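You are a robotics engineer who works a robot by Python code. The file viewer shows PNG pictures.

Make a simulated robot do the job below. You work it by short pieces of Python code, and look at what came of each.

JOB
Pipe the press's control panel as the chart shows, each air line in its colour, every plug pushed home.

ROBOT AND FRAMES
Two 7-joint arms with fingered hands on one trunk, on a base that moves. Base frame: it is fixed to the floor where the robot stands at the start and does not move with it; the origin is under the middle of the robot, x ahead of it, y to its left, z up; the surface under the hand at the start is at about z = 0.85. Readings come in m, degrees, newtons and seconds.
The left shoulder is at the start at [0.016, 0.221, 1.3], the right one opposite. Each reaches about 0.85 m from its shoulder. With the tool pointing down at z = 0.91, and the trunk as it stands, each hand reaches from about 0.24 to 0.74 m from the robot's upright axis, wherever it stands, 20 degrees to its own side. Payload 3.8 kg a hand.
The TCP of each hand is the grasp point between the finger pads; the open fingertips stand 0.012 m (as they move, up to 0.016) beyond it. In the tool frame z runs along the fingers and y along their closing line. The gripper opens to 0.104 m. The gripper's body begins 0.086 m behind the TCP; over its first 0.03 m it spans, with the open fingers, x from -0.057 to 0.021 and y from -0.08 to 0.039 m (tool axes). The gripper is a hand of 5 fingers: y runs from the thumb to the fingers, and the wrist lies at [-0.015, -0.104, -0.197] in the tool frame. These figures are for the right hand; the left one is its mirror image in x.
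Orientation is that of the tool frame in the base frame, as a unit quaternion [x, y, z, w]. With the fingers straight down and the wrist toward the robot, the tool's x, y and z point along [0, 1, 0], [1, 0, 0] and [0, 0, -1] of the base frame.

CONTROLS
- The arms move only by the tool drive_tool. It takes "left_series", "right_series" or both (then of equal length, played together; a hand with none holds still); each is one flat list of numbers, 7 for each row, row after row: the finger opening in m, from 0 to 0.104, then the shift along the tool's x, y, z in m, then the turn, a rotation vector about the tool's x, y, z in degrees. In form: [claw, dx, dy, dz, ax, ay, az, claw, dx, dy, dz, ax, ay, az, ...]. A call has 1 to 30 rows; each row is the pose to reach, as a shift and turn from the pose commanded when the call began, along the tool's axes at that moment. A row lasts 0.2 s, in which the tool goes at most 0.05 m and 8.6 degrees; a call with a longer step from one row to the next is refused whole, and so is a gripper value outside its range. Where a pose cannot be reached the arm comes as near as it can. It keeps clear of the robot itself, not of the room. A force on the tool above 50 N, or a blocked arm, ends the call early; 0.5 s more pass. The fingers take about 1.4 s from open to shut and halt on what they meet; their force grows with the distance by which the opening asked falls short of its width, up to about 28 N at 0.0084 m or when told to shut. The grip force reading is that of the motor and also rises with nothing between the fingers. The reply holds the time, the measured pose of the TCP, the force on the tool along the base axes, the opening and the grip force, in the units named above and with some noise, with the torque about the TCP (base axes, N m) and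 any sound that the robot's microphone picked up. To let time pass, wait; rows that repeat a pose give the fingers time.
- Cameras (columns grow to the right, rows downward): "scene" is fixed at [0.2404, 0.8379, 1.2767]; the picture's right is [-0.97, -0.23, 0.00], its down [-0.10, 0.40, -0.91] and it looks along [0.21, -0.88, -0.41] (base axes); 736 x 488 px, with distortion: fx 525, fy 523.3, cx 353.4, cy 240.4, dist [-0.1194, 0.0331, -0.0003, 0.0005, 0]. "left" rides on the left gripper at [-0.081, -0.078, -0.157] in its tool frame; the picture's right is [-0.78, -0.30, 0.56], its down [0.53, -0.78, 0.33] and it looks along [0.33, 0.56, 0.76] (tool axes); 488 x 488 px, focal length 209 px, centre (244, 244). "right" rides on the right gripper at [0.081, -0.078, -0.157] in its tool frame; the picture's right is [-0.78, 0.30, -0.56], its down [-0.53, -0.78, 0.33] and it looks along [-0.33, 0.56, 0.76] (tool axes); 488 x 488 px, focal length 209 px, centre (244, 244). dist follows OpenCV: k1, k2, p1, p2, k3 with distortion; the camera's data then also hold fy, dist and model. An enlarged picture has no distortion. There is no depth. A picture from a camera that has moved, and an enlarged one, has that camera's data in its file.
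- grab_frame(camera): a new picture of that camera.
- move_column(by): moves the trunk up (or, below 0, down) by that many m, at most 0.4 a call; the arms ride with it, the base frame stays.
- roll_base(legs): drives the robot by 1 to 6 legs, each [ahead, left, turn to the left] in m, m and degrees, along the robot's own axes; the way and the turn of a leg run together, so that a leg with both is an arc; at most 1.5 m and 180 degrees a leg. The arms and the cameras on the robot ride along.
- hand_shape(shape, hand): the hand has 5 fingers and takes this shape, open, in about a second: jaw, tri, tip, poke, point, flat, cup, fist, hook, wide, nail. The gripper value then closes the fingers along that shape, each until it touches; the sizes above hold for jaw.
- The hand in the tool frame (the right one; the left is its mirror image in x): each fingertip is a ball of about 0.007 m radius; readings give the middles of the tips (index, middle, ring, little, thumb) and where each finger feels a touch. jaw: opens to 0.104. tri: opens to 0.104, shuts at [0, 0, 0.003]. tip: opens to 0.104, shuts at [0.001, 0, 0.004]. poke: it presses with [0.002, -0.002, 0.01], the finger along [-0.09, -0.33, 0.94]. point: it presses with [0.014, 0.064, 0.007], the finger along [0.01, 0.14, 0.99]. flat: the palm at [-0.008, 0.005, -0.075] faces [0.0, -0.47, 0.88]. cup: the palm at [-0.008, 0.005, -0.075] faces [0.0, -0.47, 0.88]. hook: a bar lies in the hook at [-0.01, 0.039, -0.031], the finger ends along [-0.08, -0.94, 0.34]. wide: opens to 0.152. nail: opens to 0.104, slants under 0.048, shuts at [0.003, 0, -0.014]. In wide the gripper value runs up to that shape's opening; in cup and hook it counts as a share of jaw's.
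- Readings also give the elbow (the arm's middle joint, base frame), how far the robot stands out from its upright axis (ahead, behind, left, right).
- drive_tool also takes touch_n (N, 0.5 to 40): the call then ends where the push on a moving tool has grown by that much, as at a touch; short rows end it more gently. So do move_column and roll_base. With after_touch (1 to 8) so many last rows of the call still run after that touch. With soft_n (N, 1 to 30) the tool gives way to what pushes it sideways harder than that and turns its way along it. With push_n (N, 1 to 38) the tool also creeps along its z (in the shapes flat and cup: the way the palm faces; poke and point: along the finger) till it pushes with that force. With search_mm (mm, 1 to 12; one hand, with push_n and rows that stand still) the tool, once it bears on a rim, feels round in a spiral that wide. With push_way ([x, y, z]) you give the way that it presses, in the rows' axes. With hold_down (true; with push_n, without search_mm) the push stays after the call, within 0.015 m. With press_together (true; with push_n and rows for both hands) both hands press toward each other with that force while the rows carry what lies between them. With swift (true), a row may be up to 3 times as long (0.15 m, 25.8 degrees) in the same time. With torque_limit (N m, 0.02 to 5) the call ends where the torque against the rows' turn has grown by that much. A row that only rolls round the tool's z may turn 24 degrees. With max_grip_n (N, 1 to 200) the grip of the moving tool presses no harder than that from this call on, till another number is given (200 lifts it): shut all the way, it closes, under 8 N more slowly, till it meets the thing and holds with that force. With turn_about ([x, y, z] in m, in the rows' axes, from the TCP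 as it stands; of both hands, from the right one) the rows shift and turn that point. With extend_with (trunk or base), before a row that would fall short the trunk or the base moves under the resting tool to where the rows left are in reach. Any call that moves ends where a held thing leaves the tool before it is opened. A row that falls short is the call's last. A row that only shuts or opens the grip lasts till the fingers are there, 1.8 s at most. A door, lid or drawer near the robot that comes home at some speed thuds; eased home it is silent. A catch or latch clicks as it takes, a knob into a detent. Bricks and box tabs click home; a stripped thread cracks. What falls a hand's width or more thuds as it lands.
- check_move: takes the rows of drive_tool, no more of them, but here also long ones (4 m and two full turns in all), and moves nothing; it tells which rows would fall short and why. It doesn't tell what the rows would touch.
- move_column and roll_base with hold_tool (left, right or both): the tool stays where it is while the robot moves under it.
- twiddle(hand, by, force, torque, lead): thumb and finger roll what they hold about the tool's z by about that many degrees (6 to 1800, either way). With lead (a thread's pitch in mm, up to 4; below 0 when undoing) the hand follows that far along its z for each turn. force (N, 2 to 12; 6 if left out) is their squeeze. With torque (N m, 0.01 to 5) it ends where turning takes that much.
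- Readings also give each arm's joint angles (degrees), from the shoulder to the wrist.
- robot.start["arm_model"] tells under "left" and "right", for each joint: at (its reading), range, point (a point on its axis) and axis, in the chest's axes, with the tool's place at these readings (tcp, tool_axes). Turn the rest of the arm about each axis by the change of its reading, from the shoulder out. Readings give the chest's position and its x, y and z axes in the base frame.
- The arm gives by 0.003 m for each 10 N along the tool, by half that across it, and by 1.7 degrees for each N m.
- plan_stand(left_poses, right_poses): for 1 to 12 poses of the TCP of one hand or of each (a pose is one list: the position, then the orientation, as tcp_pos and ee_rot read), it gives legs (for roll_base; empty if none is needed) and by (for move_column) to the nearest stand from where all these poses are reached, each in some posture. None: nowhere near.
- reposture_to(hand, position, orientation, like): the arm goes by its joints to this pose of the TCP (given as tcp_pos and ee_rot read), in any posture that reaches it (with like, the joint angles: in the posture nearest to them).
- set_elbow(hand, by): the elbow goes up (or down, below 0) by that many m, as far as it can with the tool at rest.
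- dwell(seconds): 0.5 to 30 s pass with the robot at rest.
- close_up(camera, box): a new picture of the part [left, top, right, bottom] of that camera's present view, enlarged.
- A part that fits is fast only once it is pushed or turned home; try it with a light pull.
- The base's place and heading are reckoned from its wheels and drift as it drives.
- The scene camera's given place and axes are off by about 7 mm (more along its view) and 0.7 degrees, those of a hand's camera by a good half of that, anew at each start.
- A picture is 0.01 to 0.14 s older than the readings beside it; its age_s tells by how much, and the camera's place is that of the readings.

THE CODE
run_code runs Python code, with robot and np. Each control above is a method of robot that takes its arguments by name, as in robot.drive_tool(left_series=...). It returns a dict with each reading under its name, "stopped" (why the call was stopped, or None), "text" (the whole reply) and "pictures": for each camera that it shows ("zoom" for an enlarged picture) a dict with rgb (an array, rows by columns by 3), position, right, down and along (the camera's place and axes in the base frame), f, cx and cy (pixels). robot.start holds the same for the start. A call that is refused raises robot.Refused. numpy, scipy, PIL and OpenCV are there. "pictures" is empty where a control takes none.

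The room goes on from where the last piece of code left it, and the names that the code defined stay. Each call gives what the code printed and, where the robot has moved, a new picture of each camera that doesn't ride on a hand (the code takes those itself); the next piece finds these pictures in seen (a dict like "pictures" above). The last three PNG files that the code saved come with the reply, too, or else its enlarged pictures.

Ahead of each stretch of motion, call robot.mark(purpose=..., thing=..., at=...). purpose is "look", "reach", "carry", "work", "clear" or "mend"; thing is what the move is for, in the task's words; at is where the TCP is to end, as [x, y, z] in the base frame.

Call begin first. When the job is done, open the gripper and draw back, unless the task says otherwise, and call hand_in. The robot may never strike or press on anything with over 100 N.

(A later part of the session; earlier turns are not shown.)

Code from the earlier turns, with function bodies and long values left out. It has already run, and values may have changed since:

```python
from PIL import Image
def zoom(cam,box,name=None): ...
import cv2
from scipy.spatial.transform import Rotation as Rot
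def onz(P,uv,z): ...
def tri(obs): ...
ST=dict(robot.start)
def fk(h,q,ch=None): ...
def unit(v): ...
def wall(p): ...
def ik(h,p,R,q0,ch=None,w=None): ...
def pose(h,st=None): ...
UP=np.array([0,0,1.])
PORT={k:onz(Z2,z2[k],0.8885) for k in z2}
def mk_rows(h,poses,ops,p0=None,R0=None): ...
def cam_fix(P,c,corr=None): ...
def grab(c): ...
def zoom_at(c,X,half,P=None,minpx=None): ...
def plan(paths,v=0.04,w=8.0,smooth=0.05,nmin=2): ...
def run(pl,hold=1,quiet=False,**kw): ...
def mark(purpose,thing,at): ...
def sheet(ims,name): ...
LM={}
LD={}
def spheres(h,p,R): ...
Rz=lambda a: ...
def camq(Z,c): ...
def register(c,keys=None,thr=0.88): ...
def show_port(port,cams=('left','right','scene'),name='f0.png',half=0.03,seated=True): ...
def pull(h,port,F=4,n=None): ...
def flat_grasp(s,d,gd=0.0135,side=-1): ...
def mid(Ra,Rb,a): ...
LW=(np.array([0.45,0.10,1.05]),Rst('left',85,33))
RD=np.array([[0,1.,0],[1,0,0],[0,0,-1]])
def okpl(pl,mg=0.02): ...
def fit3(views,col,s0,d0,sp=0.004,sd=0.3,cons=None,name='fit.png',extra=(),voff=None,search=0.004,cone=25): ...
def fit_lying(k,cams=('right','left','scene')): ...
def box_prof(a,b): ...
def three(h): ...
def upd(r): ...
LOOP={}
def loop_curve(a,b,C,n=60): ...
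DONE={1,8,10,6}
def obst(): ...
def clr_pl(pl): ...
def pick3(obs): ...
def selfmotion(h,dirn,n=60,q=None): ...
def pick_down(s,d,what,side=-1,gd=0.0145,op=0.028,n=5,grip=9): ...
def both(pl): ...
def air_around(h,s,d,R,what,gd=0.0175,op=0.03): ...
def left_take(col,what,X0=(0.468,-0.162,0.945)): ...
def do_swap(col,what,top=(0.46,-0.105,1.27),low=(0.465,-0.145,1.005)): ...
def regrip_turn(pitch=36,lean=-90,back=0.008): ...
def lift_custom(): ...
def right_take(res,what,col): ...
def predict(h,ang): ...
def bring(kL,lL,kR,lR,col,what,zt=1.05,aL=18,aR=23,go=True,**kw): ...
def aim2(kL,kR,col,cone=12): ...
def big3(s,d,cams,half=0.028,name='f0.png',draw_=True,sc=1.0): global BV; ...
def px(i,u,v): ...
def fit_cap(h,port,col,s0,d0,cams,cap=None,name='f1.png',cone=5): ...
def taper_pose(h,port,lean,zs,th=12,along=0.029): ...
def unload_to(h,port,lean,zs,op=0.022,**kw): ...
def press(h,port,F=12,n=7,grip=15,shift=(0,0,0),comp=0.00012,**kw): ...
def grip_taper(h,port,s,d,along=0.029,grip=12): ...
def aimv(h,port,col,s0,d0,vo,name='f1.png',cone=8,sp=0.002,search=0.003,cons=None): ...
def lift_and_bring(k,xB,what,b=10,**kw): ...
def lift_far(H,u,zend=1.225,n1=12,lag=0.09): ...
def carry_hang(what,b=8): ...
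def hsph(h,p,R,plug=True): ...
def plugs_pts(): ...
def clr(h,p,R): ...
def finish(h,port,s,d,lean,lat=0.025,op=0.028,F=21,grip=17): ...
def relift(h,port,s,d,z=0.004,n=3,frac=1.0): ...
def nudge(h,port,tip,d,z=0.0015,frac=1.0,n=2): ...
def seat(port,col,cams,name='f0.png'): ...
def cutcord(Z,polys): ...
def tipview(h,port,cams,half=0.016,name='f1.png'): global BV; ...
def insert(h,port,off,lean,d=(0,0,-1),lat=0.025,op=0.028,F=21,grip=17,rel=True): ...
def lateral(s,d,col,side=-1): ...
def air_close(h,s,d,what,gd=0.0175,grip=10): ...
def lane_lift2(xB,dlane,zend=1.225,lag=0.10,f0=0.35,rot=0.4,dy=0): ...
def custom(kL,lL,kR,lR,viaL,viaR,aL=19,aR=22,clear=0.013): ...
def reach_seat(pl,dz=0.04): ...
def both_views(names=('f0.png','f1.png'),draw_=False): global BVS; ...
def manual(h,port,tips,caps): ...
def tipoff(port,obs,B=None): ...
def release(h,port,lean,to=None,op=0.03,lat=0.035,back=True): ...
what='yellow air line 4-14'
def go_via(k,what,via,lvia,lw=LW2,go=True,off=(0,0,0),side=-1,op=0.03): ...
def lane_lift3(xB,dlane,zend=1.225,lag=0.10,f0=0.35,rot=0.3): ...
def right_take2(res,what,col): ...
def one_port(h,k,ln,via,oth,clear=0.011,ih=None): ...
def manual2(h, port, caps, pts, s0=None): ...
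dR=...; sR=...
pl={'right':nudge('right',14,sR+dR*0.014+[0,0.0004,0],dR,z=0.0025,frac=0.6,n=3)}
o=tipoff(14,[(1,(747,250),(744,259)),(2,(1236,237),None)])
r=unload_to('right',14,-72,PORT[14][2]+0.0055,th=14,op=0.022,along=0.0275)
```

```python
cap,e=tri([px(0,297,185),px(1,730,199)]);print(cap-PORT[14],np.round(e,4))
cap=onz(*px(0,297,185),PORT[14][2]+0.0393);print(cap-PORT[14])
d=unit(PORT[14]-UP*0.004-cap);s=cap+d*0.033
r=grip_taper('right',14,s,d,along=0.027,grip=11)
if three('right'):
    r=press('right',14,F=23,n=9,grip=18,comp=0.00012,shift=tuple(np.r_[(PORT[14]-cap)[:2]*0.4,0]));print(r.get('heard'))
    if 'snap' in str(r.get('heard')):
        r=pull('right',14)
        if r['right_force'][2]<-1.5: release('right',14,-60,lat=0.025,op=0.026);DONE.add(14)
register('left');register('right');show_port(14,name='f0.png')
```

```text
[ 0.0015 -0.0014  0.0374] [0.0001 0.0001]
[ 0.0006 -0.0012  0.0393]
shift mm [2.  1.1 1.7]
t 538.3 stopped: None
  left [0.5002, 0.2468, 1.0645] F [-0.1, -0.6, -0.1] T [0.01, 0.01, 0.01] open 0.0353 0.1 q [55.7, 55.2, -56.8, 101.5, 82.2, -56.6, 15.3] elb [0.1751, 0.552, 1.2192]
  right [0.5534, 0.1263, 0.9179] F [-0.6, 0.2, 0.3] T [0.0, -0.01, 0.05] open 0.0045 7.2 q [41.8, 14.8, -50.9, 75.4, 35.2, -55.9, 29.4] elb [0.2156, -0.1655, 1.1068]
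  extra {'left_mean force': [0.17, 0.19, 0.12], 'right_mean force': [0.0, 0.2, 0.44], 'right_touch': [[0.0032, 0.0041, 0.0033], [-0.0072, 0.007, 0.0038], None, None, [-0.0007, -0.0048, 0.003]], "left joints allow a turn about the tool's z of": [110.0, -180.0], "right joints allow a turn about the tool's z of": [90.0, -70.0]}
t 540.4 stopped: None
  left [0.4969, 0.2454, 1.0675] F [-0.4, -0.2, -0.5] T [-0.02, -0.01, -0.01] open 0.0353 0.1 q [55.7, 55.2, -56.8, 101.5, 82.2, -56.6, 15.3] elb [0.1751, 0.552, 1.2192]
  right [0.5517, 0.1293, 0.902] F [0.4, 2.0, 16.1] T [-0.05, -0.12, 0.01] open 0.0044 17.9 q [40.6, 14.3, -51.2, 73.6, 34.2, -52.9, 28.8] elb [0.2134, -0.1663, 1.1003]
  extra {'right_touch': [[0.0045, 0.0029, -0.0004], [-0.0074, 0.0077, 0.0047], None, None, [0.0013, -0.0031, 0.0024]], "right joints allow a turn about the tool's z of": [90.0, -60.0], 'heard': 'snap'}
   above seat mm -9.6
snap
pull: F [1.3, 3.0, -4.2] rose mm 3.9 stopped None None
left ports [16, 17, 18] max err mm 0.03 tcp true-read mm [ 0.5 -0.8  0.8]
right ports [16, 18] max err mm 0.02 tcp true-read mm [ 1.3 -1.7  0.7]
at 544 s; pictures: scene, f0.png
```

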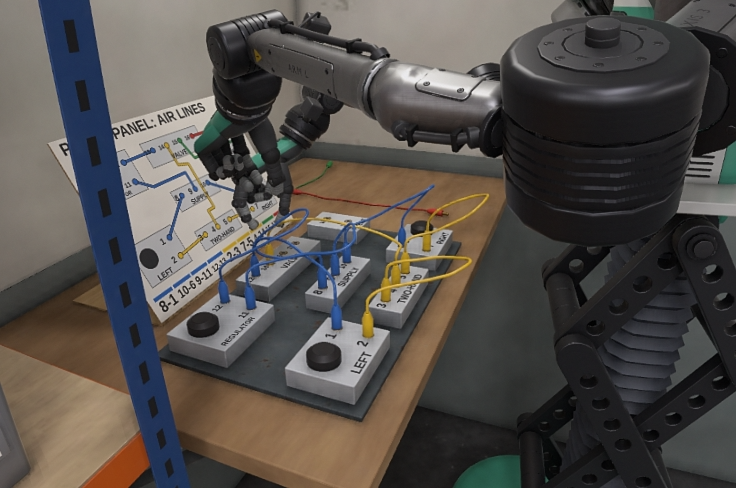

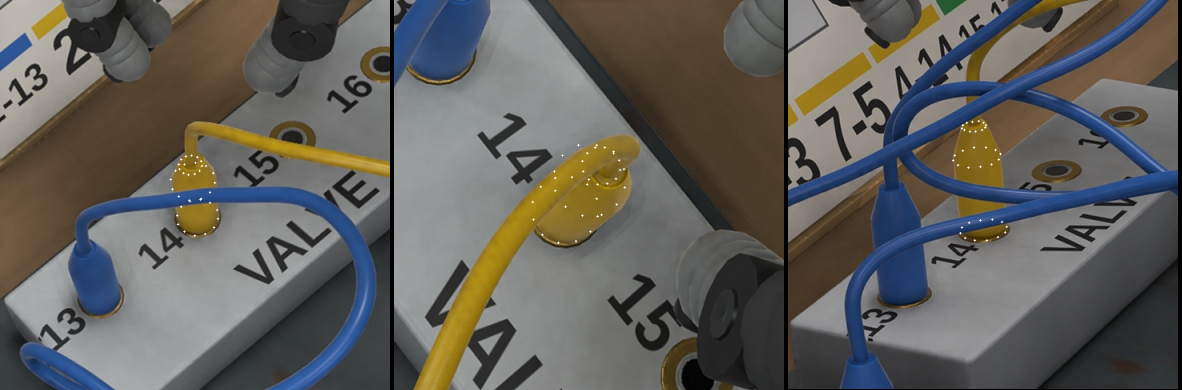

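```python
Za=zoom_at('left',[0.66,-0.33,0.85],0.27);Zb=zoom_at('right',[0.66,-0.33,0.85],0.27);Zc=zoom('scene',[262,140,372,213])
ims=[np.ascontiguousarray(z['rgb']) for z in(Za,Zb,Zc) if z is not None];print(Za is None,Zb is None);sheet([cv2.resize(i,None,fx=1.3,fy=1.3,interpolation=cv2.INTER_CUBIC) for i in ims],'f0.png')
print(ST['chest position'],ST['stands out'],ST['robot x, y, heading'],ST['trunk travel left (down, up)'])
```

```text
False False
[-0.0249, 0.1062, 1.313] [0.626, 0.318, 0.524, 0.366] [-0.0021, 0.1081, -0.1] [-0.383, 0.073]
at 544 s; pictures: none, as the robot has not moved
```

View f0.png

```text
The path f0.png is not an absolute path, it should start with `/`. Maybe you meant /f0.png?
```

```python
import os
print(os.getcwd(),[z['rgb'].shape for z in(Za,Zb,Zc)])
Image.fromarray(Za['rgb']).resize((976,976),Image.BICUBIC).save('g0.png');Image.fromarray(Zb['rgb']).save('g1.png');Image.fromarray(Zc['rgb']).save('g2.png')
```

```text
/workdir/runs/start0 [(488, 488, 3), (488, 488, 3), (486, 736, 3)]
at 544 s; pictures: g0.png, g1.png, g2.png
```

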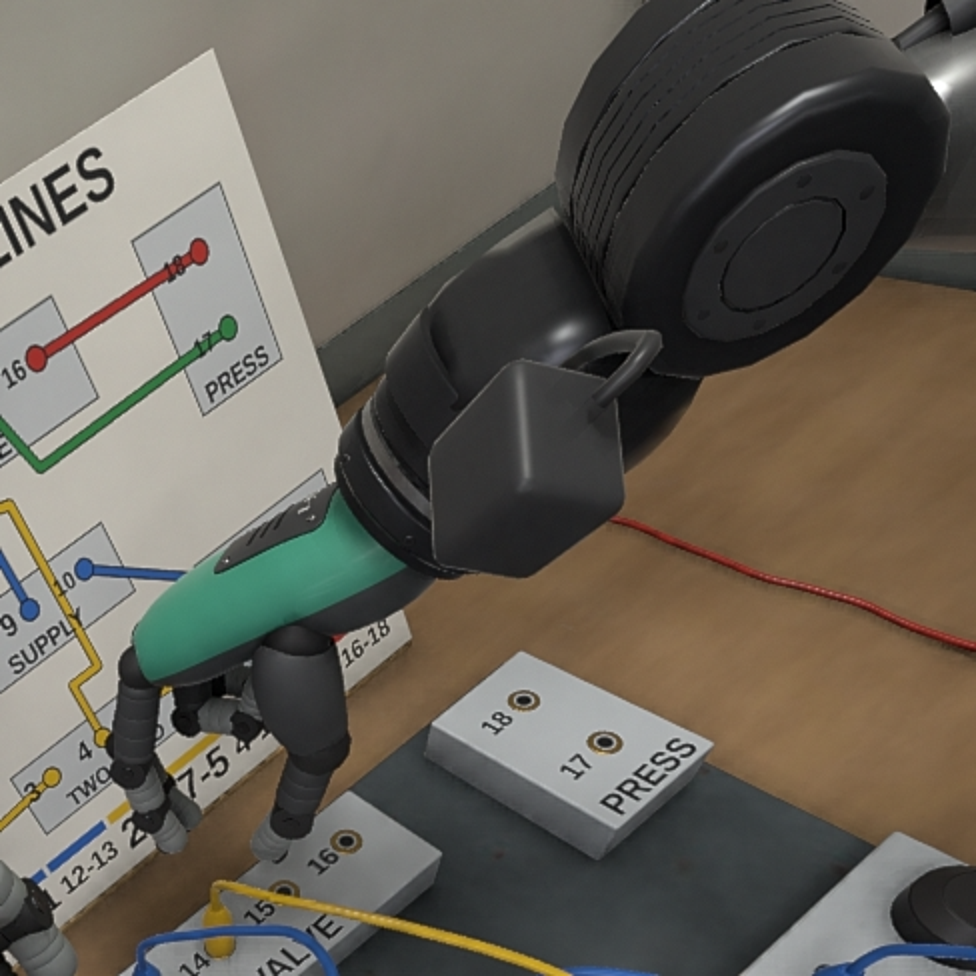

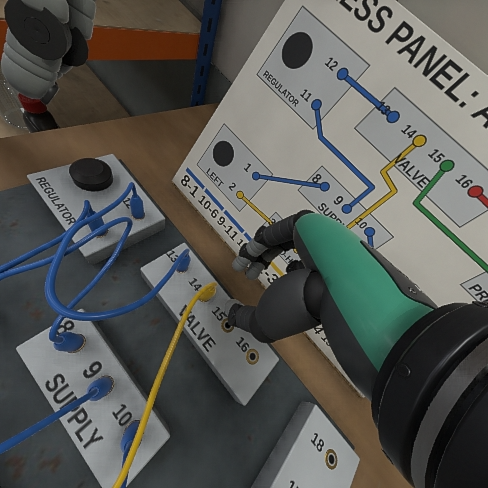

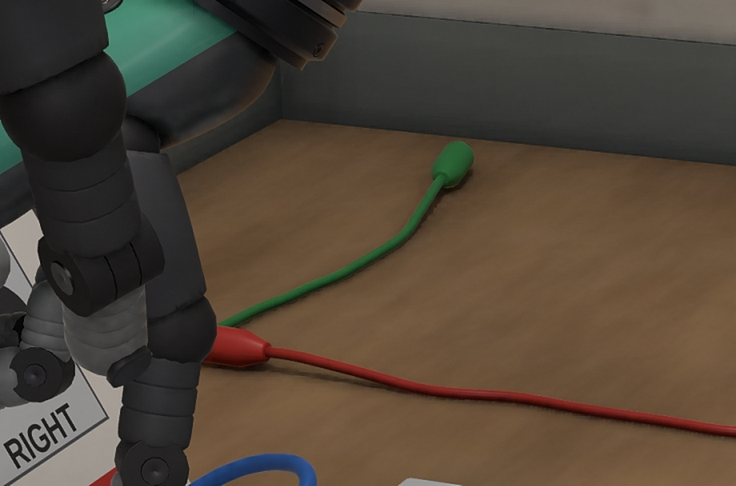

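```python
what='green air line 15-17'
Q=cam_fix(Zc,'scene');print('Gr',onz(Q,(461,152),0.856),onz(Q,(443,181),0.856),'cord',onz(Q,(400,243),0.852),onz(Q,(230,322),0.852))
LOOP[(4,14)]=loop_curve(4,14,np.array([[0.34,0.13,0.955],[0.37,0.09,0.975],[0.43,0.08,0.975],[0.49,0.10,0.965],[0.535,0.118,0.95]]))
r0,l0=pose('right'),pose('left');Rs=Rz(-6)@RD;stg=np.array([0.545,-0.36,1.0])
pl=plan({'right':[(0.2,r0[0]+[-0.005,-0.035,0.065],mid(r0[1],Rs,0.1),0.03),(0.55,np.array([0.53,-0.13,1.03]),mid(r0[1],Rs,0.6),0.03),(1,stg,Rs,0.03)],'left':[(0.3,l0[0]+[-0.005,-0.02,0.02],l0[1],0.036),(1,np.array([0.46,0.13,1.09]),LW[1],0.038)]},smooth=0.06)
print(clr_pl(pl))
if okpl(pl):
    mark('reach',what,stg);r=run(pl,hold=1)
    Zb=zoom_at('right',[0.67,-0.38,0.85],0.21);Image.fromarray(Zb['rgb']).resize((976,976),Image.BICUBIC).save('g0.png');Image.fromarray(grab('right')['rgb']).resize((732,732),Image.BICUBIC).save('g1.png')
    Za=zoom_at('left',[0.67,-0.38,0.85],0.25);Image.fromarray(Za['rgb']).resize((976,976),Image.BICUBIC).save('g2.png')
```

```text
Gr [ 0.646  -0.5592  0.856 ] [ 0.6416 -0.5159  0.856 ] cord [ 0.6386 -0.4422  0.852 ] [ 0.6739 -0.3361  0.852 ]
{'right': (0.023, 15, [0.533, 0.117, 0.951], 'plugs 0.043', 0), 'left': (0.067, 7, [0.483, 0.202, 1.0], 'plugs 0.137', 0)}
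gap (0.104, 0, 3, 8) steps {'right': (np.float64(0.037), np.float64(2.5)), 'left': (np.float64(0.01), np.float64(2.8))}
15 rows: every row is in reach
t 548.2 stopped: None
  left [0.4598, 0.1304, 1.0878] F [-0.4, 0.3, 0.9] T [0.01, -0.03, 0.01] open 0.0371 0.1 q [51.5, 48.8, -58.6, 119.7, 50.0, -56.9, 71.4] elb [0.189, 0.5309, 1.1936]
  right [0.5463, -0.3596, 1.0008] F [-1.0, -0.1, -0.1] T [0.0, -0.01, -0.01] open 0.0284 0.1 q [30.0, 61.6, -25.6, 82.4, 56.6, -56.7, 13.0] elb [0.1103, -0.3661, 1.1926]
  extra {"left joints allow a turn about the tool's z of": [210.0, -120.0], "right joints allow a turn about the tool's z of": [120.0, -70.0]}
at 548 s; pictures: scene, g0.png, g1.png, g2.png
```

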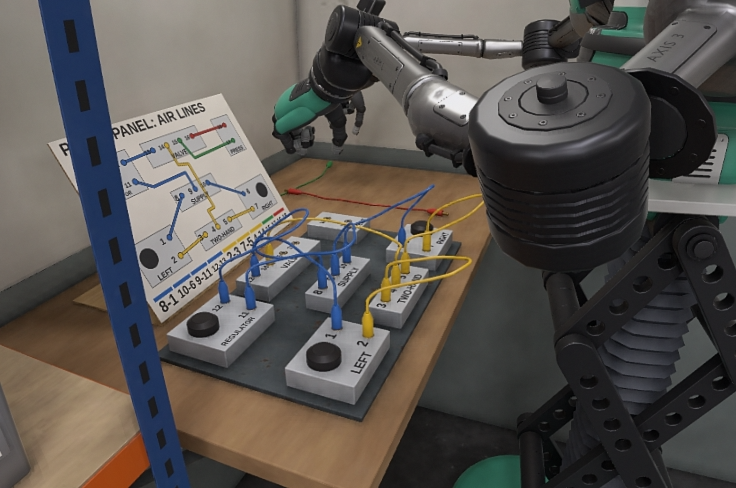

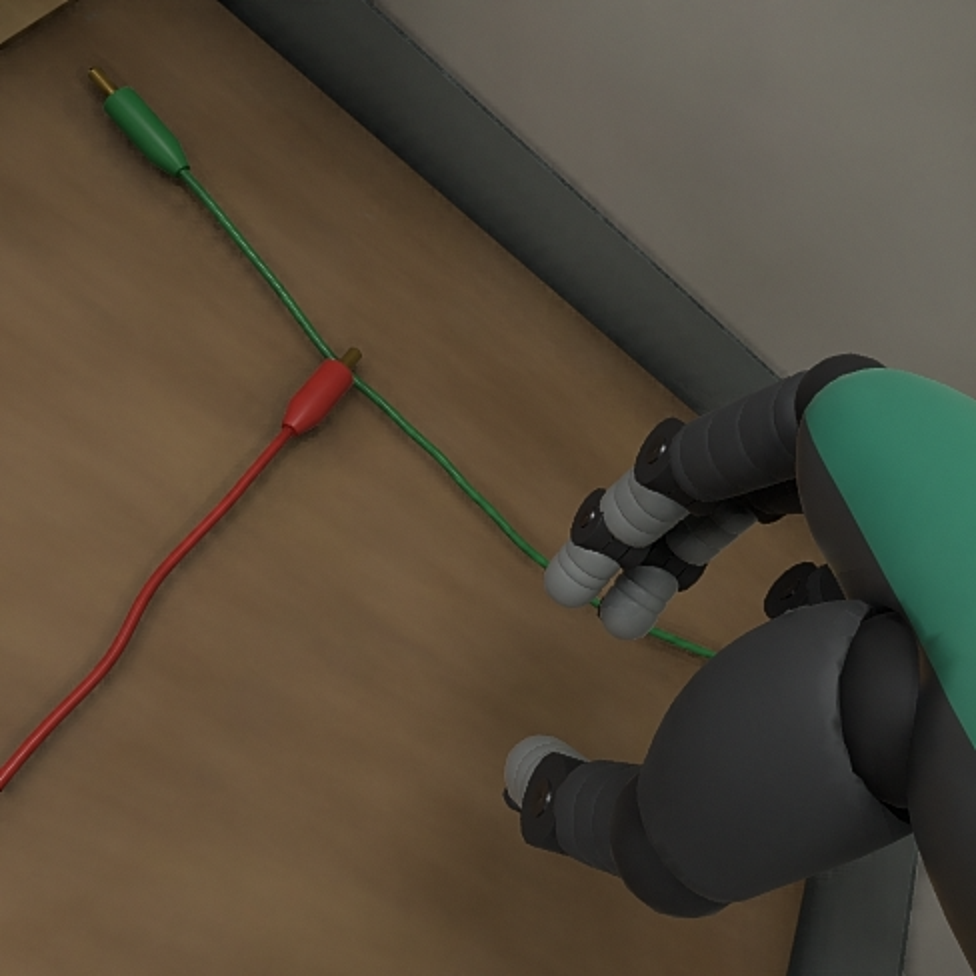

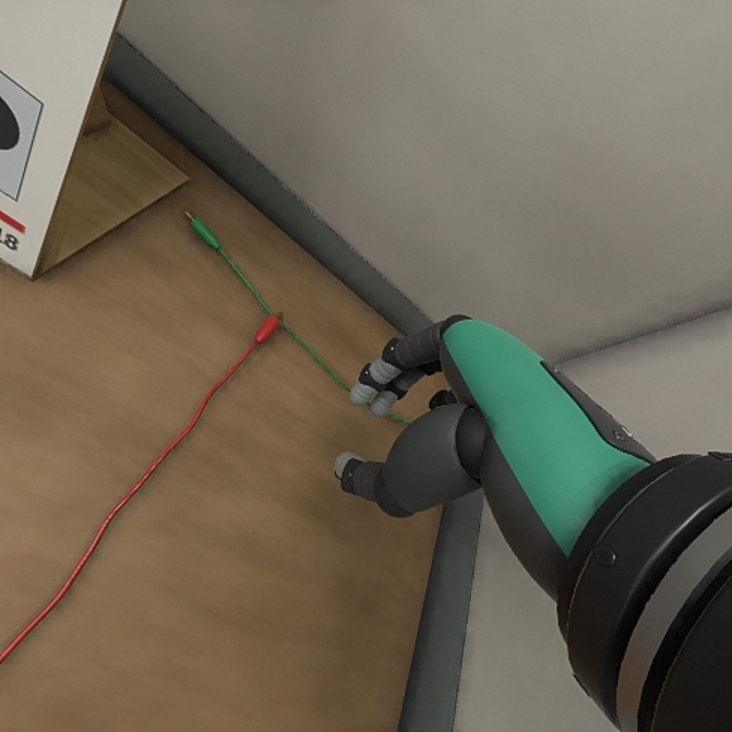

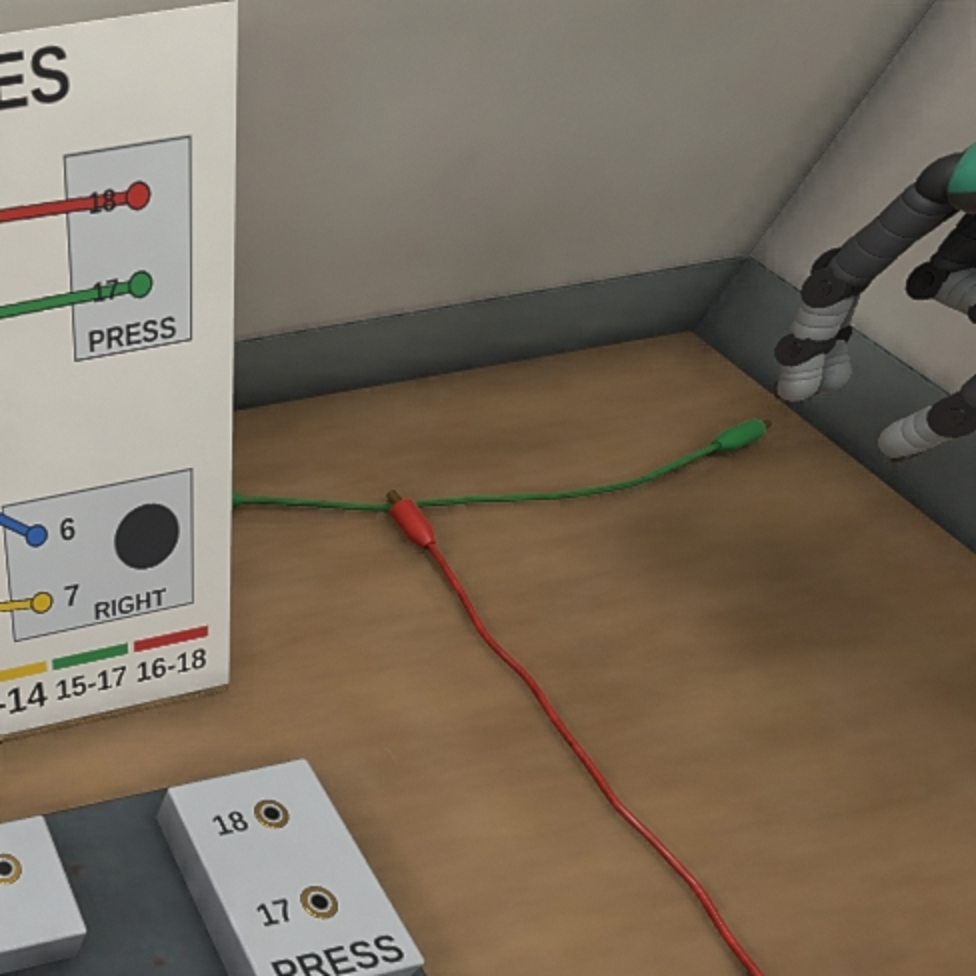

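```python
register('left');Q=camq(Za,'left');k=0.5
s0=onz(Q,(762*k,427*k),0.856);c0=onz(Q,(719*k,445*k),0.856);print(s0,c0)
LM['Gr']=np.array([0.645,-0.553,0.856]);LD['Gr']=unit([0.1,-1,0])
V=[(zoom_at(c,LM['Gr'],0.05),c) for c in('left','scene')]
s,d=fit3(V,'green',s0,unit(s0-c0),sp=0.006,sd=0.2,cone=15,search=0.009,voff={'left':0.001,'scene':0.001},cons=lambda s,d:[d[2]/0.01,(s[2]-0.8562)/0.001])
LM['Gr']=s;LD['Gr']=unit([d[0],d[1],0]);pg,Rg=flat_grasp(s,d,0.013);print(pg,Rg.round(2),'wall',[round(wall(a)-q,3) for a,q in zip(*spheres('right',pg,Rg))])
Qr=camq(Zb,'right');print('Gl',onz(Qr,(113*k,98*k),0.856),'red tip',onz(Qr,(354*k,354*k),0.857),'red sh',onz(Qr,(340*k,372*k),0.857))
print('table edge',[ (onz(Q,(u*k,v*k),0.849).round(3),round(wall(onz(Q,(u*k,v*k),0.849)),3)) for u,v in[(694,333),(800,415),(970,548)]])
q=lambda p,R:[float(a) for a in np.r_[p,Rot.from_matrix(R).as_quat()]]
print(robot.plan_stand(right_poses=[q(pg-UP*0.003,Rg),q(np.array([0.66,-0.40,1.22]),RD)])['text'])
```

```text
left ports [15, 16, 17, 18] max err mm 0.04 tcp true-read mm [ 0.1 -1.1 -0.1]
[ 0.6453 -0.5625  0.856 ] [ 0.6434 -0.5233  0.856 ]
plug [ 0.6457 -0.5548  0.8554] [ 0.086 -0.996  0.   ] [('lb', 30), ('lp', 4), ('sb', 18), ('sp', 0)] offs [ 0.1  0.1 -0.2  0.8]
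[ 0.6446 -0.5418  0.8599] [[-0.09  1.   -0.  ]
 [ 1.    0.09 -0.  ]
 [-0.   -0.   -1.  ]] wall [np.float64(-0.024), np.float64(-0.003), np.float64(0.012), np.float64(0.024), np.float64(0.034), np.float64(0.044), np.float64(0.055), np.float64(0.068), np.float64(0.105), np.float64(0.091), np.float64(0.059)]
Gl [ 0.7385 -0.1848  0.856 ] red tip [ 0.6909 -0.3047  0.857 ] red sh [ 0.68   -0.3029  0.857 ]
table edge [(array([ 0.746, -0.623,  0.849]), np.float64(0.007)), (array([ 0.649, -0.607,  0.849]), np.float64(0.007)), (array([ 0.521, -0.586,  0.849]), np.float64(0.008))]
legs: [[0.15, -0.15, 0.0]]
by: -0.2
at 548 s; pictures: scene, fit.png
```

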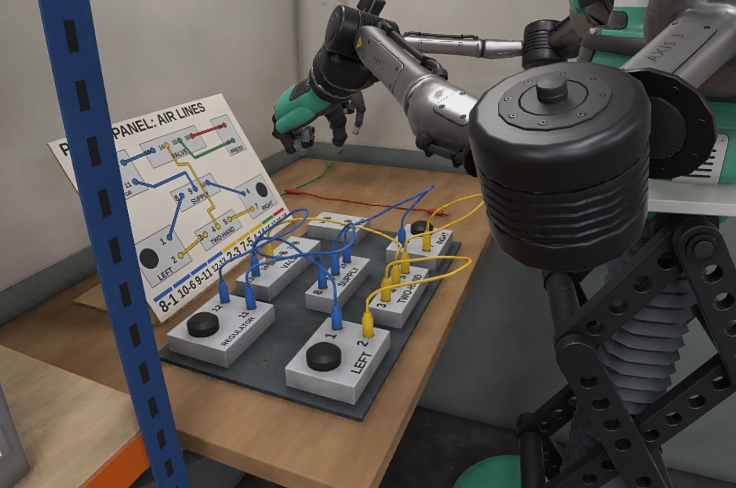

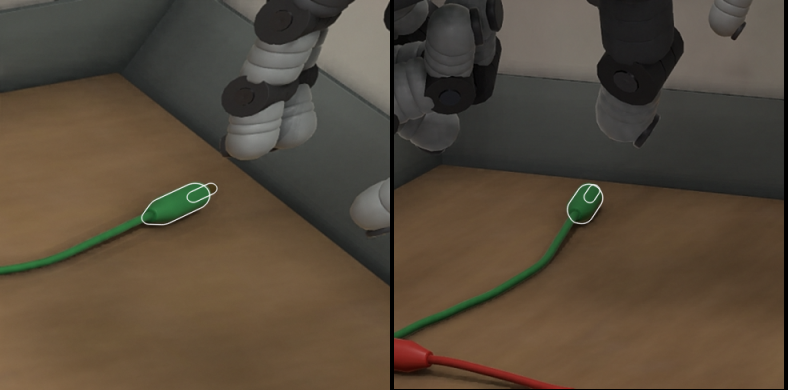

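```python
import inspect
from PIL import Image
for c in ('scene','right','left'):
    r=robot.grab_frame(camera=c);P=r['pictures'][c]
    im=Image.fromarray(P['rgb']);im=im.resize((im.width*2,im.height*2),Image.LANCZOS);im.save('v_%s.png'%c)
print(r['text'])
```

```text
taken
at 548 s; pictures: v_scene.png, v_right.png, v_left.png
```

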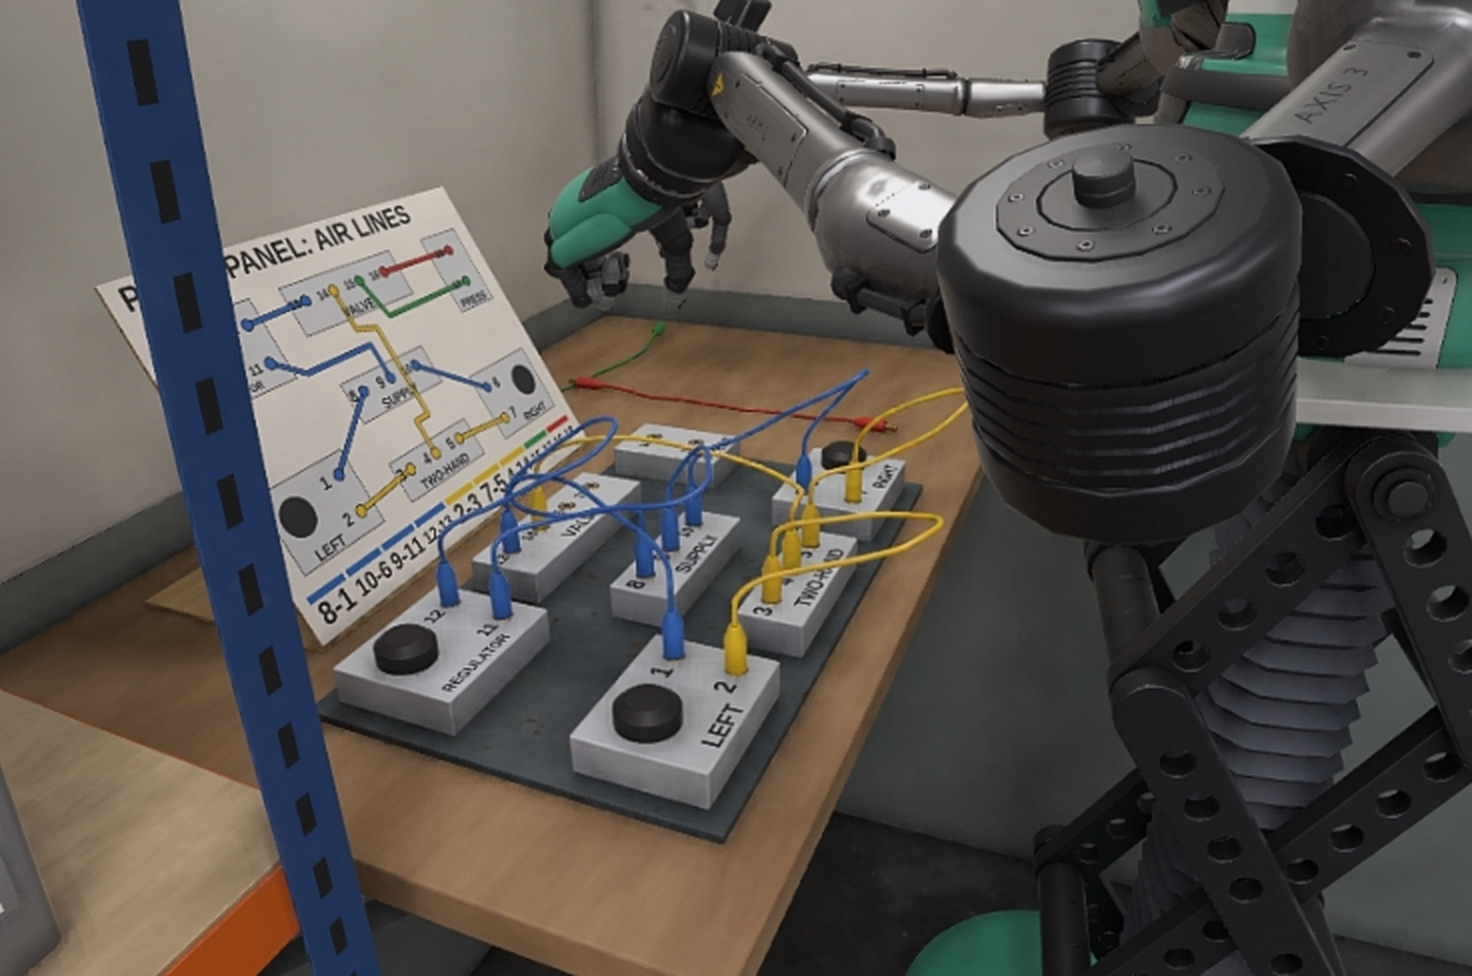

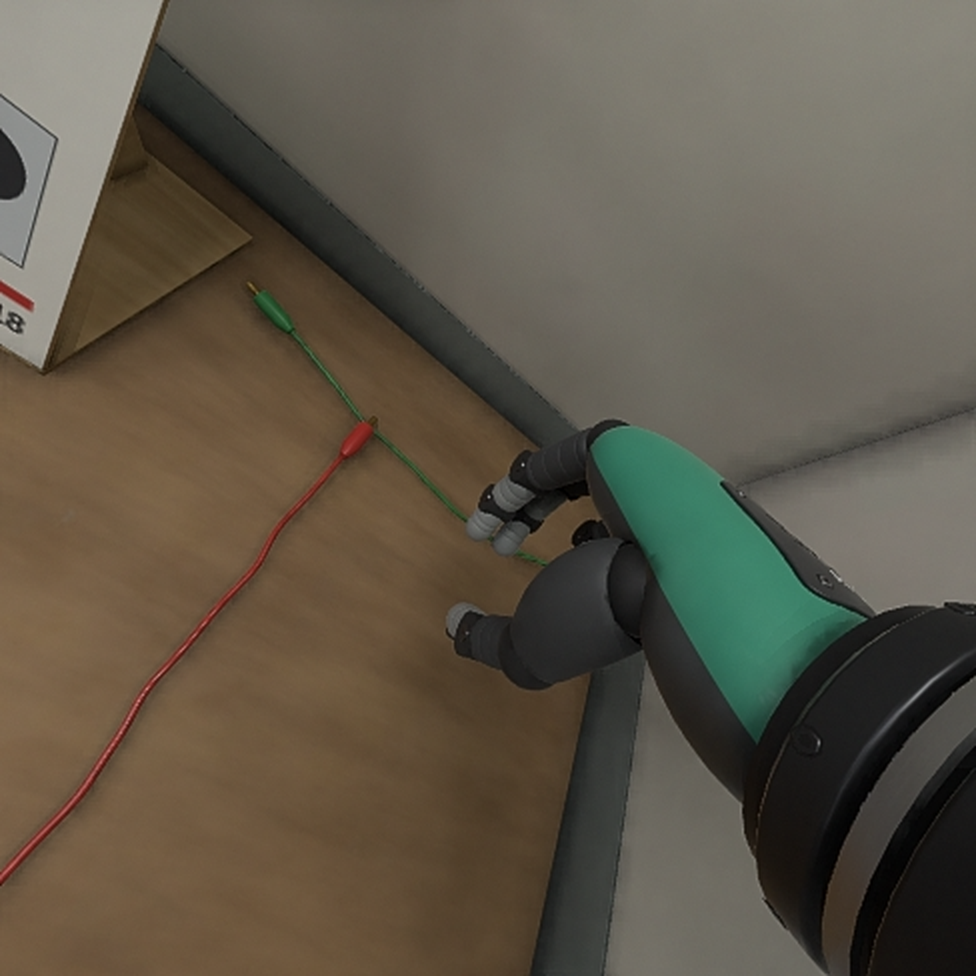

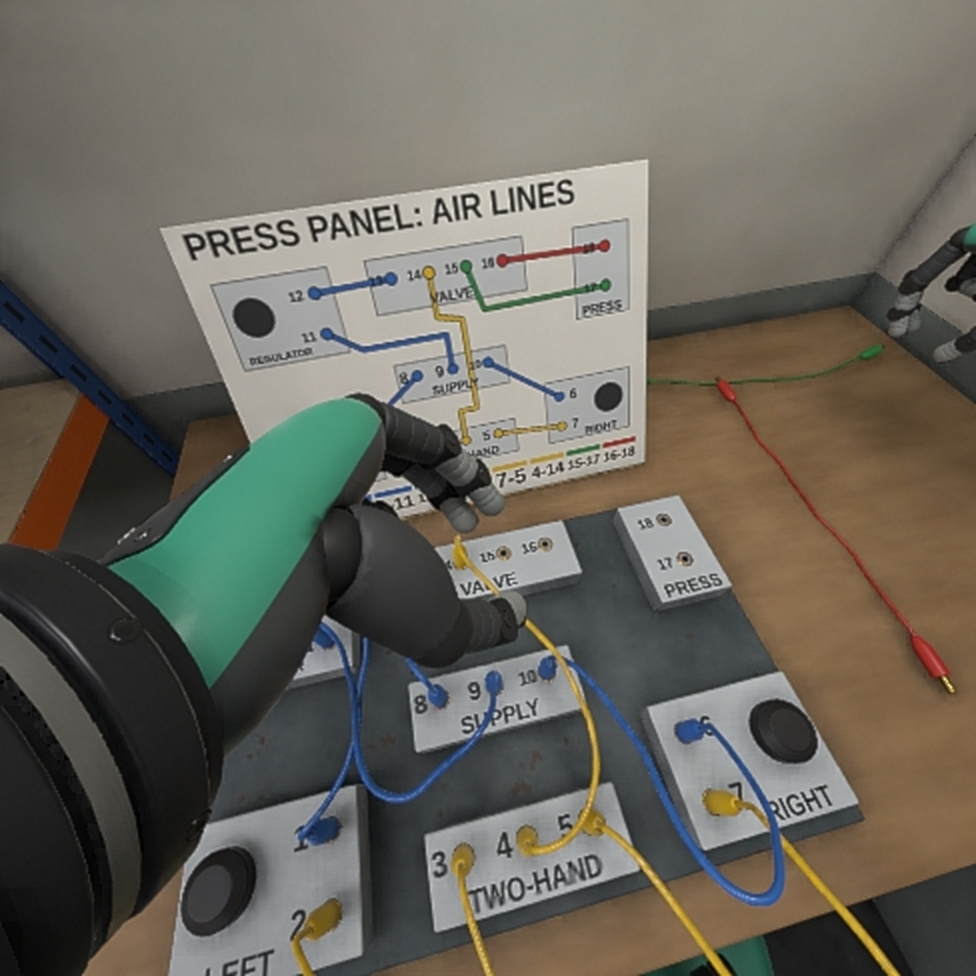

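```python
def ggrasp(s,d,yaw=-15,tilt=5,gd=0.013):
    dd=Rz(yaw)@unit([d[0],d[1],0]);c=s-unit([d[0],d[1],0])*gd
    x=-dd;z=-UP;R=np.stack([x,np.cross(z,x),z],1)
    R=Rot.from_rotvec(np.cross(z,dd)*np.radians(tilt)).as_matrix()@R
    return c-R@np.array([0,0,0.0045]),R
def wallh(h,p,R):
    S,r=hsph(h,p,R,False);w=np.array([wall(s) for s in S])-r;return round(float(w.min()),3),int(w.argmin())
for yaw,tilt in((0,0),(-15,0),(-15,4),(-18,4),(-20,3),(-20,5),(-25,0)):
    pg,Rg=ggrasp(LM['Gr'],LD['Gr'],yaw,tilt);print(yaw,tilt,wallh('right',pg,Rg),(pg+Rg@[-0.015,-0.104,-0.197]).round(3))
b0=np.array(ST['robot x, y, heading'])
def to_now(p,R,st):
    Q=Rz(b0[2]-st[2]);return Q@(p-np.r_[st[:2],0])+np.r_[b0[:2],0],Q@R
def from_now(p,st):
    return Rz(st[2]-b0[2])@(p-np.r_[b0[:2],0])+np.r_[st[:2],0]
pg,Rg=ggrasp(LM['Gr'],LD['Gr'],-18,4);pg[2]=0.860
for st in((0.0,-0.02,20),(0.02,-0.02,20),(0.0,-0.04,20),(0.02,-0.04,15),(0.03,-0.02,15),(0.0,-0.03,25),(0.04,-0.03,15)):
    st=np.array(st);p,R=to_now(pg,Rg,st);qq,e=ik('right',p,R,np.array(ST['right_joint angles']));pts=fk('right',qq)[2]
    r=robot.check_move(right_series=mk_rows('right',[(p+[0,0.02,0.06],R),(p,R)],[0.03]*2))
    print(st,qq.round(0),round(e,1),'elbow wall %.3f now %.3f'%(wall(from_now(pts[3],st)),wall(from_now(np.array(ST['right_elbow']),st))),'|',' '.join(l for l in r['text'].split('\n') if 'fingertips' not in l)[:200])
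```

```text
0 0 (-0.024, 0) [ 0.542 -0.566  1.057]
-15 0 (0.003, 0) [ 0.54  -0.538  1.057]
-15 4 (0.017, 0) [ 0.542 -0.525  1.057]
-18 4 (0.021, 1) [ 0.543 -0.519  1.057]
-20 3 (0.02, 3) [ 0.543 -0.519  1.057]
-20 5 (0.022, 3) [ 0.545 -0.512  1.057]
-25 0 (0.014, 3) [ 0.542 -0.52   1.057]
[ 0.   -0.02 20.  ] [ 20.  62. -25.  45.  65. -33.   7.] 0.0 elbow wall 0.115 now 0.125 | every row is in reach
[ 0.02 -0.02 20.  ] [ 11.  67. -24.  53.  65. -31.  14.] 0.0 elbow wall 0.095 now 0.129 | every row is in reach
[ 0.   -0.04 20.  ] [ 18.  63. -26.  51.  60. -33.  15.] 0.0 elbow wall 0.090 now 0.106 | every row is in reach
[ 0.02 -0.04 15.  ] [ 23.  60. -28.  53.  54. -36.  16.] 0.0 elbow wall 0.083 now 0.082 | every row is in reach
[ 0.03 -0.02 15.  ] [ 20.  61. -25.  52.  58. -35.  11.] 0.0 elbow wall 0.098 now 0.103 | every row is in reach
[ 0.   -0.03 25.  ] [  5.  71. -24.  53.  71. -27.  17.] 0.0 elbow wall 0.094 now 0.146 | every row is in reach
[ 0.04 -0.03 15.  ] [ 16.  63. -26.  58.  56. -34.  18.] 0.0 elbow wall 0.077 now 0.095 | every row is in reach
at 548 s; pictures: scene
```

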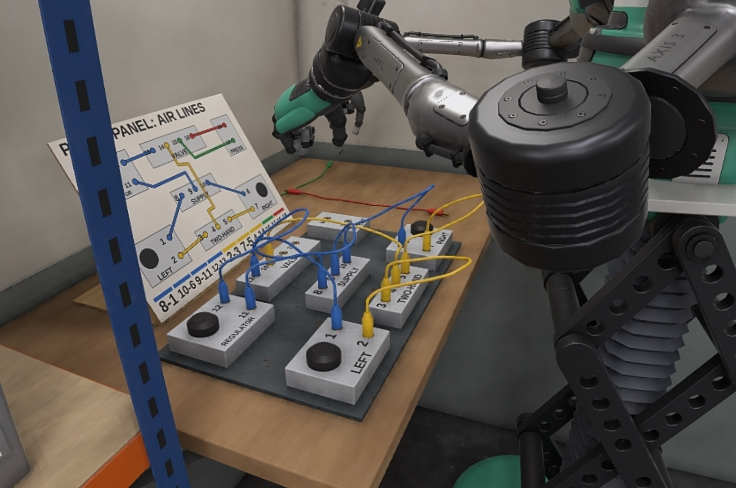

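```python
def arc(st):
    b=np.array(ST['robot x, y, heading']);th=np.radians(st[2]-b[2]);D=(Rz(-b[2])@np.r_[np.array(st[:2])-b[:2],0])[:2]
    a,c=(np.sin(th)/th,(1-np.cos(th))/th) if abs(th)>1e-4 else (1,0)
    v=np.linalg.solve([[a,-c],[c,a]],D);return [float(v[0]),float(v[1]),float(np.degrees(th))]
leg=arc((0.0,-0.02,20));print(leg)
pg,Rg=ggrasp(LM['Gr'],LD['Gr'],-18,4)
mark('reach',what,pg+[0,0,0.032])
r=upd(robot.roll_base(legs=[leg]));print(r['text'][:1500])
for c in ('right',):
    P=grab(c);im=Image.fromarray(P['rgb']);im=im.resize((im.width*2,im.height*2),Image.LANCZOS);im.save('v_%s.png'%c)
```

```text
[-0.02016908448349629, -0.12718728844711102, 20.1]
t: 550.2
left_tcp_pos: [0.4252, 0.1579, 1.0898]
left_ee_rot: [0.583, 0.761, -0.173, 0.226]
left_force: [0.1, -0.2, 0.3]
left_wrist_torque: [0.02, 0.01, 0.03]
left_opening: 0.0371
left_finger_force: 0.0
left_shape: tri
left_fingertips: [[-0.0092, 0.0258, 0.0042], [0.0079, 0.0265, 0.0035], [0.025, -0.0076, -0.0563], [0.0359, -0.0085, -0.0617], [-0.0004, -0.0258, 0.0026]]
left_joint angles: [51.5, 48.8, -58.6, 119.7, 50.1, -56.9, 71.4]
left_elbow: [0.0311, 0.4392, 1.1914]
right_tcp_pos: [0.6768, -0.2712, 0.9999]
right_ee_rot: [0.612, 0.79, -0.002, 0.002]
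right_force: [-0.2, -0.5, -0.7]
right_wrist_torque: [0.05, 0.02, 0.0]
right_opening: 0.0284
right_finger_force: 0.0
right_shape: tri
right_fingertips: [[0.0086, 0.0206, 0.0039], [-0.0082, 0.0218, 0.0043], [-0.0254, -0.0072, -0.0558], [-0.0371, -0.008, -0.0621], [0.0004, -0.023, 0.0028]]
right_joint angles: [30.0, 61.6, -25.6, 82.4, 56.6, -56.8, 13.1]
right_elbow: [0.2702, -0.4273, 1.1953]
trunk travel left (down, up): [-0.383, 0.074]
robot x, y, heading: [0.0001, -0.024, 20.7]
stands out: [0.604, 0.356, 0.497, 0.539]
chest position: [-0.0203, -0.0329, 1.3129]
chest axes: [[0.9374, 0.3478, -0.0157], [-0.3478, 0.9376, 0.0011], [0.0151, 0.0044, 0.9999]]
at 550 s; pictures: scene, v_right.png
```

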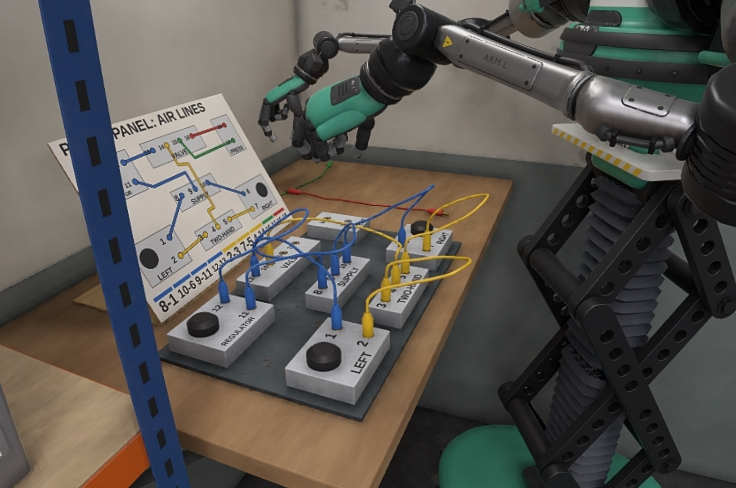

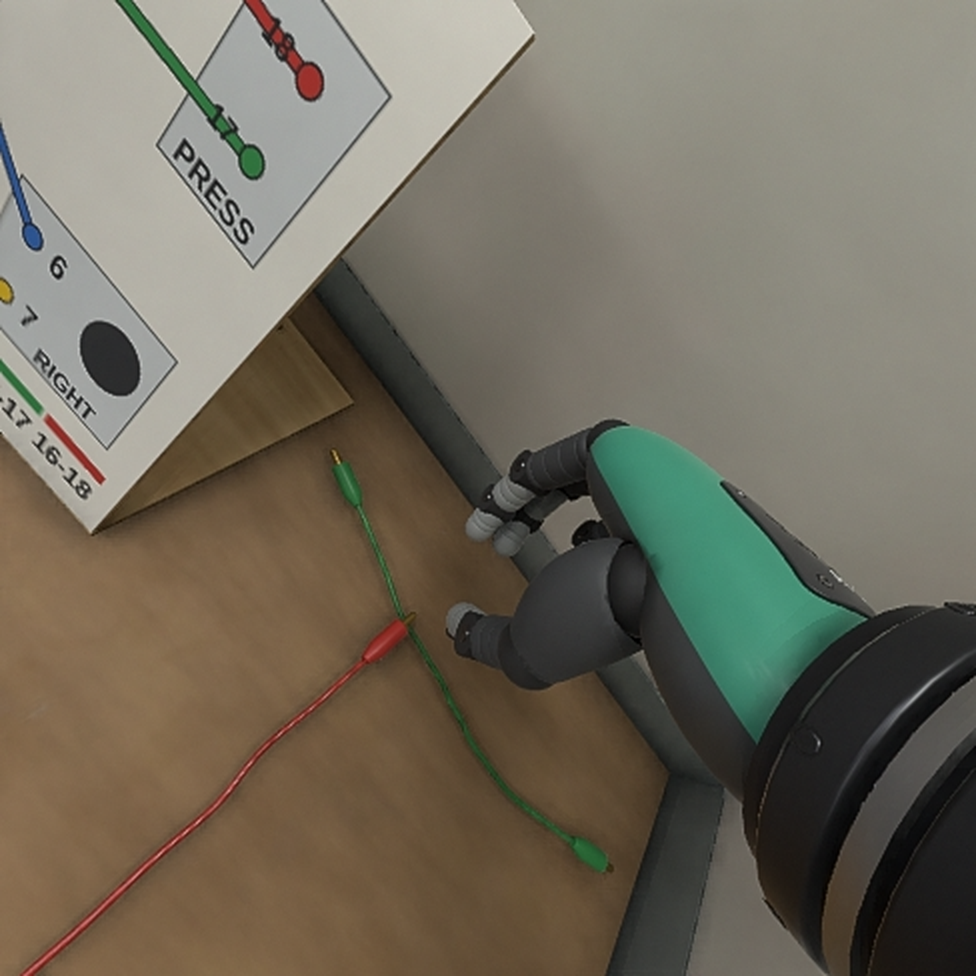

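```python
P=cam_fix(grab('right'),'right')
for uv in ((668,772),(606,975),(550,585),(330,262)):
    X=onz(P,(uv[0]/2,uv[1]/2),0.849);print(uv,X.round(3),'wall %.3f'%wall(X))
for uv in ((606,864),(574,842),(340,465),(405,625),(414,618)):
    X=onz(P,(uv[0]/2,uv[1]/2),0.8558);print(uv,X.round(4))
s,d=fit_lying('Gr',cams=('right',));print(s,d)
```

```text
(668, 772) [ 0.754 -0.611  0.849] wall 0.020
(606, 975) [ 0.595 -0.59   0.849] wall 0.016
(550, 585) [ 0.809 -0.396  0.849] wall 0.241
(330, 262) [ 0.885 -0.033  0.849] wall 0.611
(606, 864) [ 0.6515 -0.5537  0.8558]
(574, 842) [ 0.6482 -0.5148  0.8558]
(340, 465) [ 0.7394 -0.1805  0.8558]
(405, 625) [ 0.6834 -0.2985  0.8558]
(414, 618) [ 0.6917 -0.301   0.8558]
plug [ 0.6504 -0.5472  0.8555] [ 0.066 -0.998 -0.003] [('rb', 47), ('rp', 13)] offs [-0. -0.]
[ 0.6504 -0.5472  0.8555] [ 0.066  -0.9978 -0.0027]
at 550 s; pictures: fit.png
```

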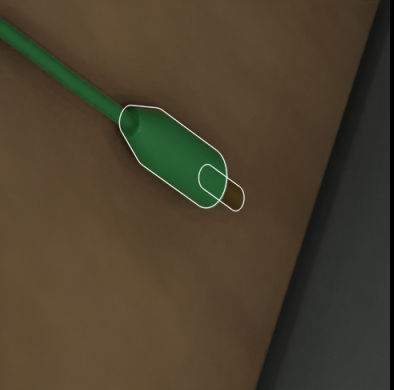

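```python
LM['Gr']=s;LD['Gr']=unit([d[0],d[1],0])
def elbows(pl):
    qq=np.array(ST['right_joint angles']);o=[]
    for p,R in pl['right'][0]:
        qq,e=ik('right',p,R,qq);o.append(round(float(wall(fk('right',qq)[2][3])),3))
    return o,qq.round(0)
pg,Rg=ggrasp(LM['Gr'],LD['Gr'],-18,4);pre=pg+[0,0.003,0.032];r0=pose('right')
pl=plan({'right':[(0.7,pre+[0.012,0.06,0.05],mid(r0[1],Rg,0.9),0.03),(1,pre,Rg,0.03)]},smooth=0.08)
w=min(wallh('right',*a) for a in pl['right'][0]);print(w,elbows(pl))
if okpl(pl) and w[0]>0.025:
    mark('reach',what,pre);r=run(pl,hold=1);print(r['right_elbow'],wall(r['right_elbow']))
    s,d=fit_lying('Gr',cams=('right',));print(s,d)
    P=grab('right');im=Image.fromarray(P['rgb']);im=im.resize((im.width*2,im.height*2),Image.LANCZOS);im.save('v_right.png')
```

```text
(0.033, 3) ([0.118, 0.107, 0.097, 0.09, 0.086, 0.085, 0.088, 0.093, 0.097], array([ 16.,  66., -21.,  55.,  59., -37.,  17.]))
gap (0.372, 0, 10, 8) steps {'right': (np.float64(0.039), np.float64(4.8))}
9 rows: every row is in reach
t 552.3 stopped: None
  left [0.4256, 0.1582, 1.0885] F [0.0, -0.1, 0.4] T [-0.04, 0.01, 0.0] open 0.0371 0.1 q [51.5, 48.8, -58.6, 119.7, 50.0, -56.9, 71.4] elb [0.0311, 0.4392, 1.1914]
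  right [0.6493, -0.5306, 0.8912] F [1.0, -0.6, 0.4] T [0.0, 0.02, -0.01] open 0.0284 0.1 q [15.5, 65.4, -19.9, 54.1, 58.8, -37.8, 15.4] elb [0.2394, -0.4482, 1.1925]
  extra {"right joints allow a turn about the tool's z of": [70.0, -30.0]}
[0.2394, -0.4482, 1.1925] 0.09960908193484705
plug [ 0.6519 -0.5479  0.855 ] [ 0.067 -0.998 -0.002] [('rb', 62), ('rp', 19)] offs [-0.  0.]
[ 0.6519 -0.5479  0.855 ] [ 0.0669 -0.9978 -0.0018]
at 552 s; pictures: scene, fit.png, v_right.png
```

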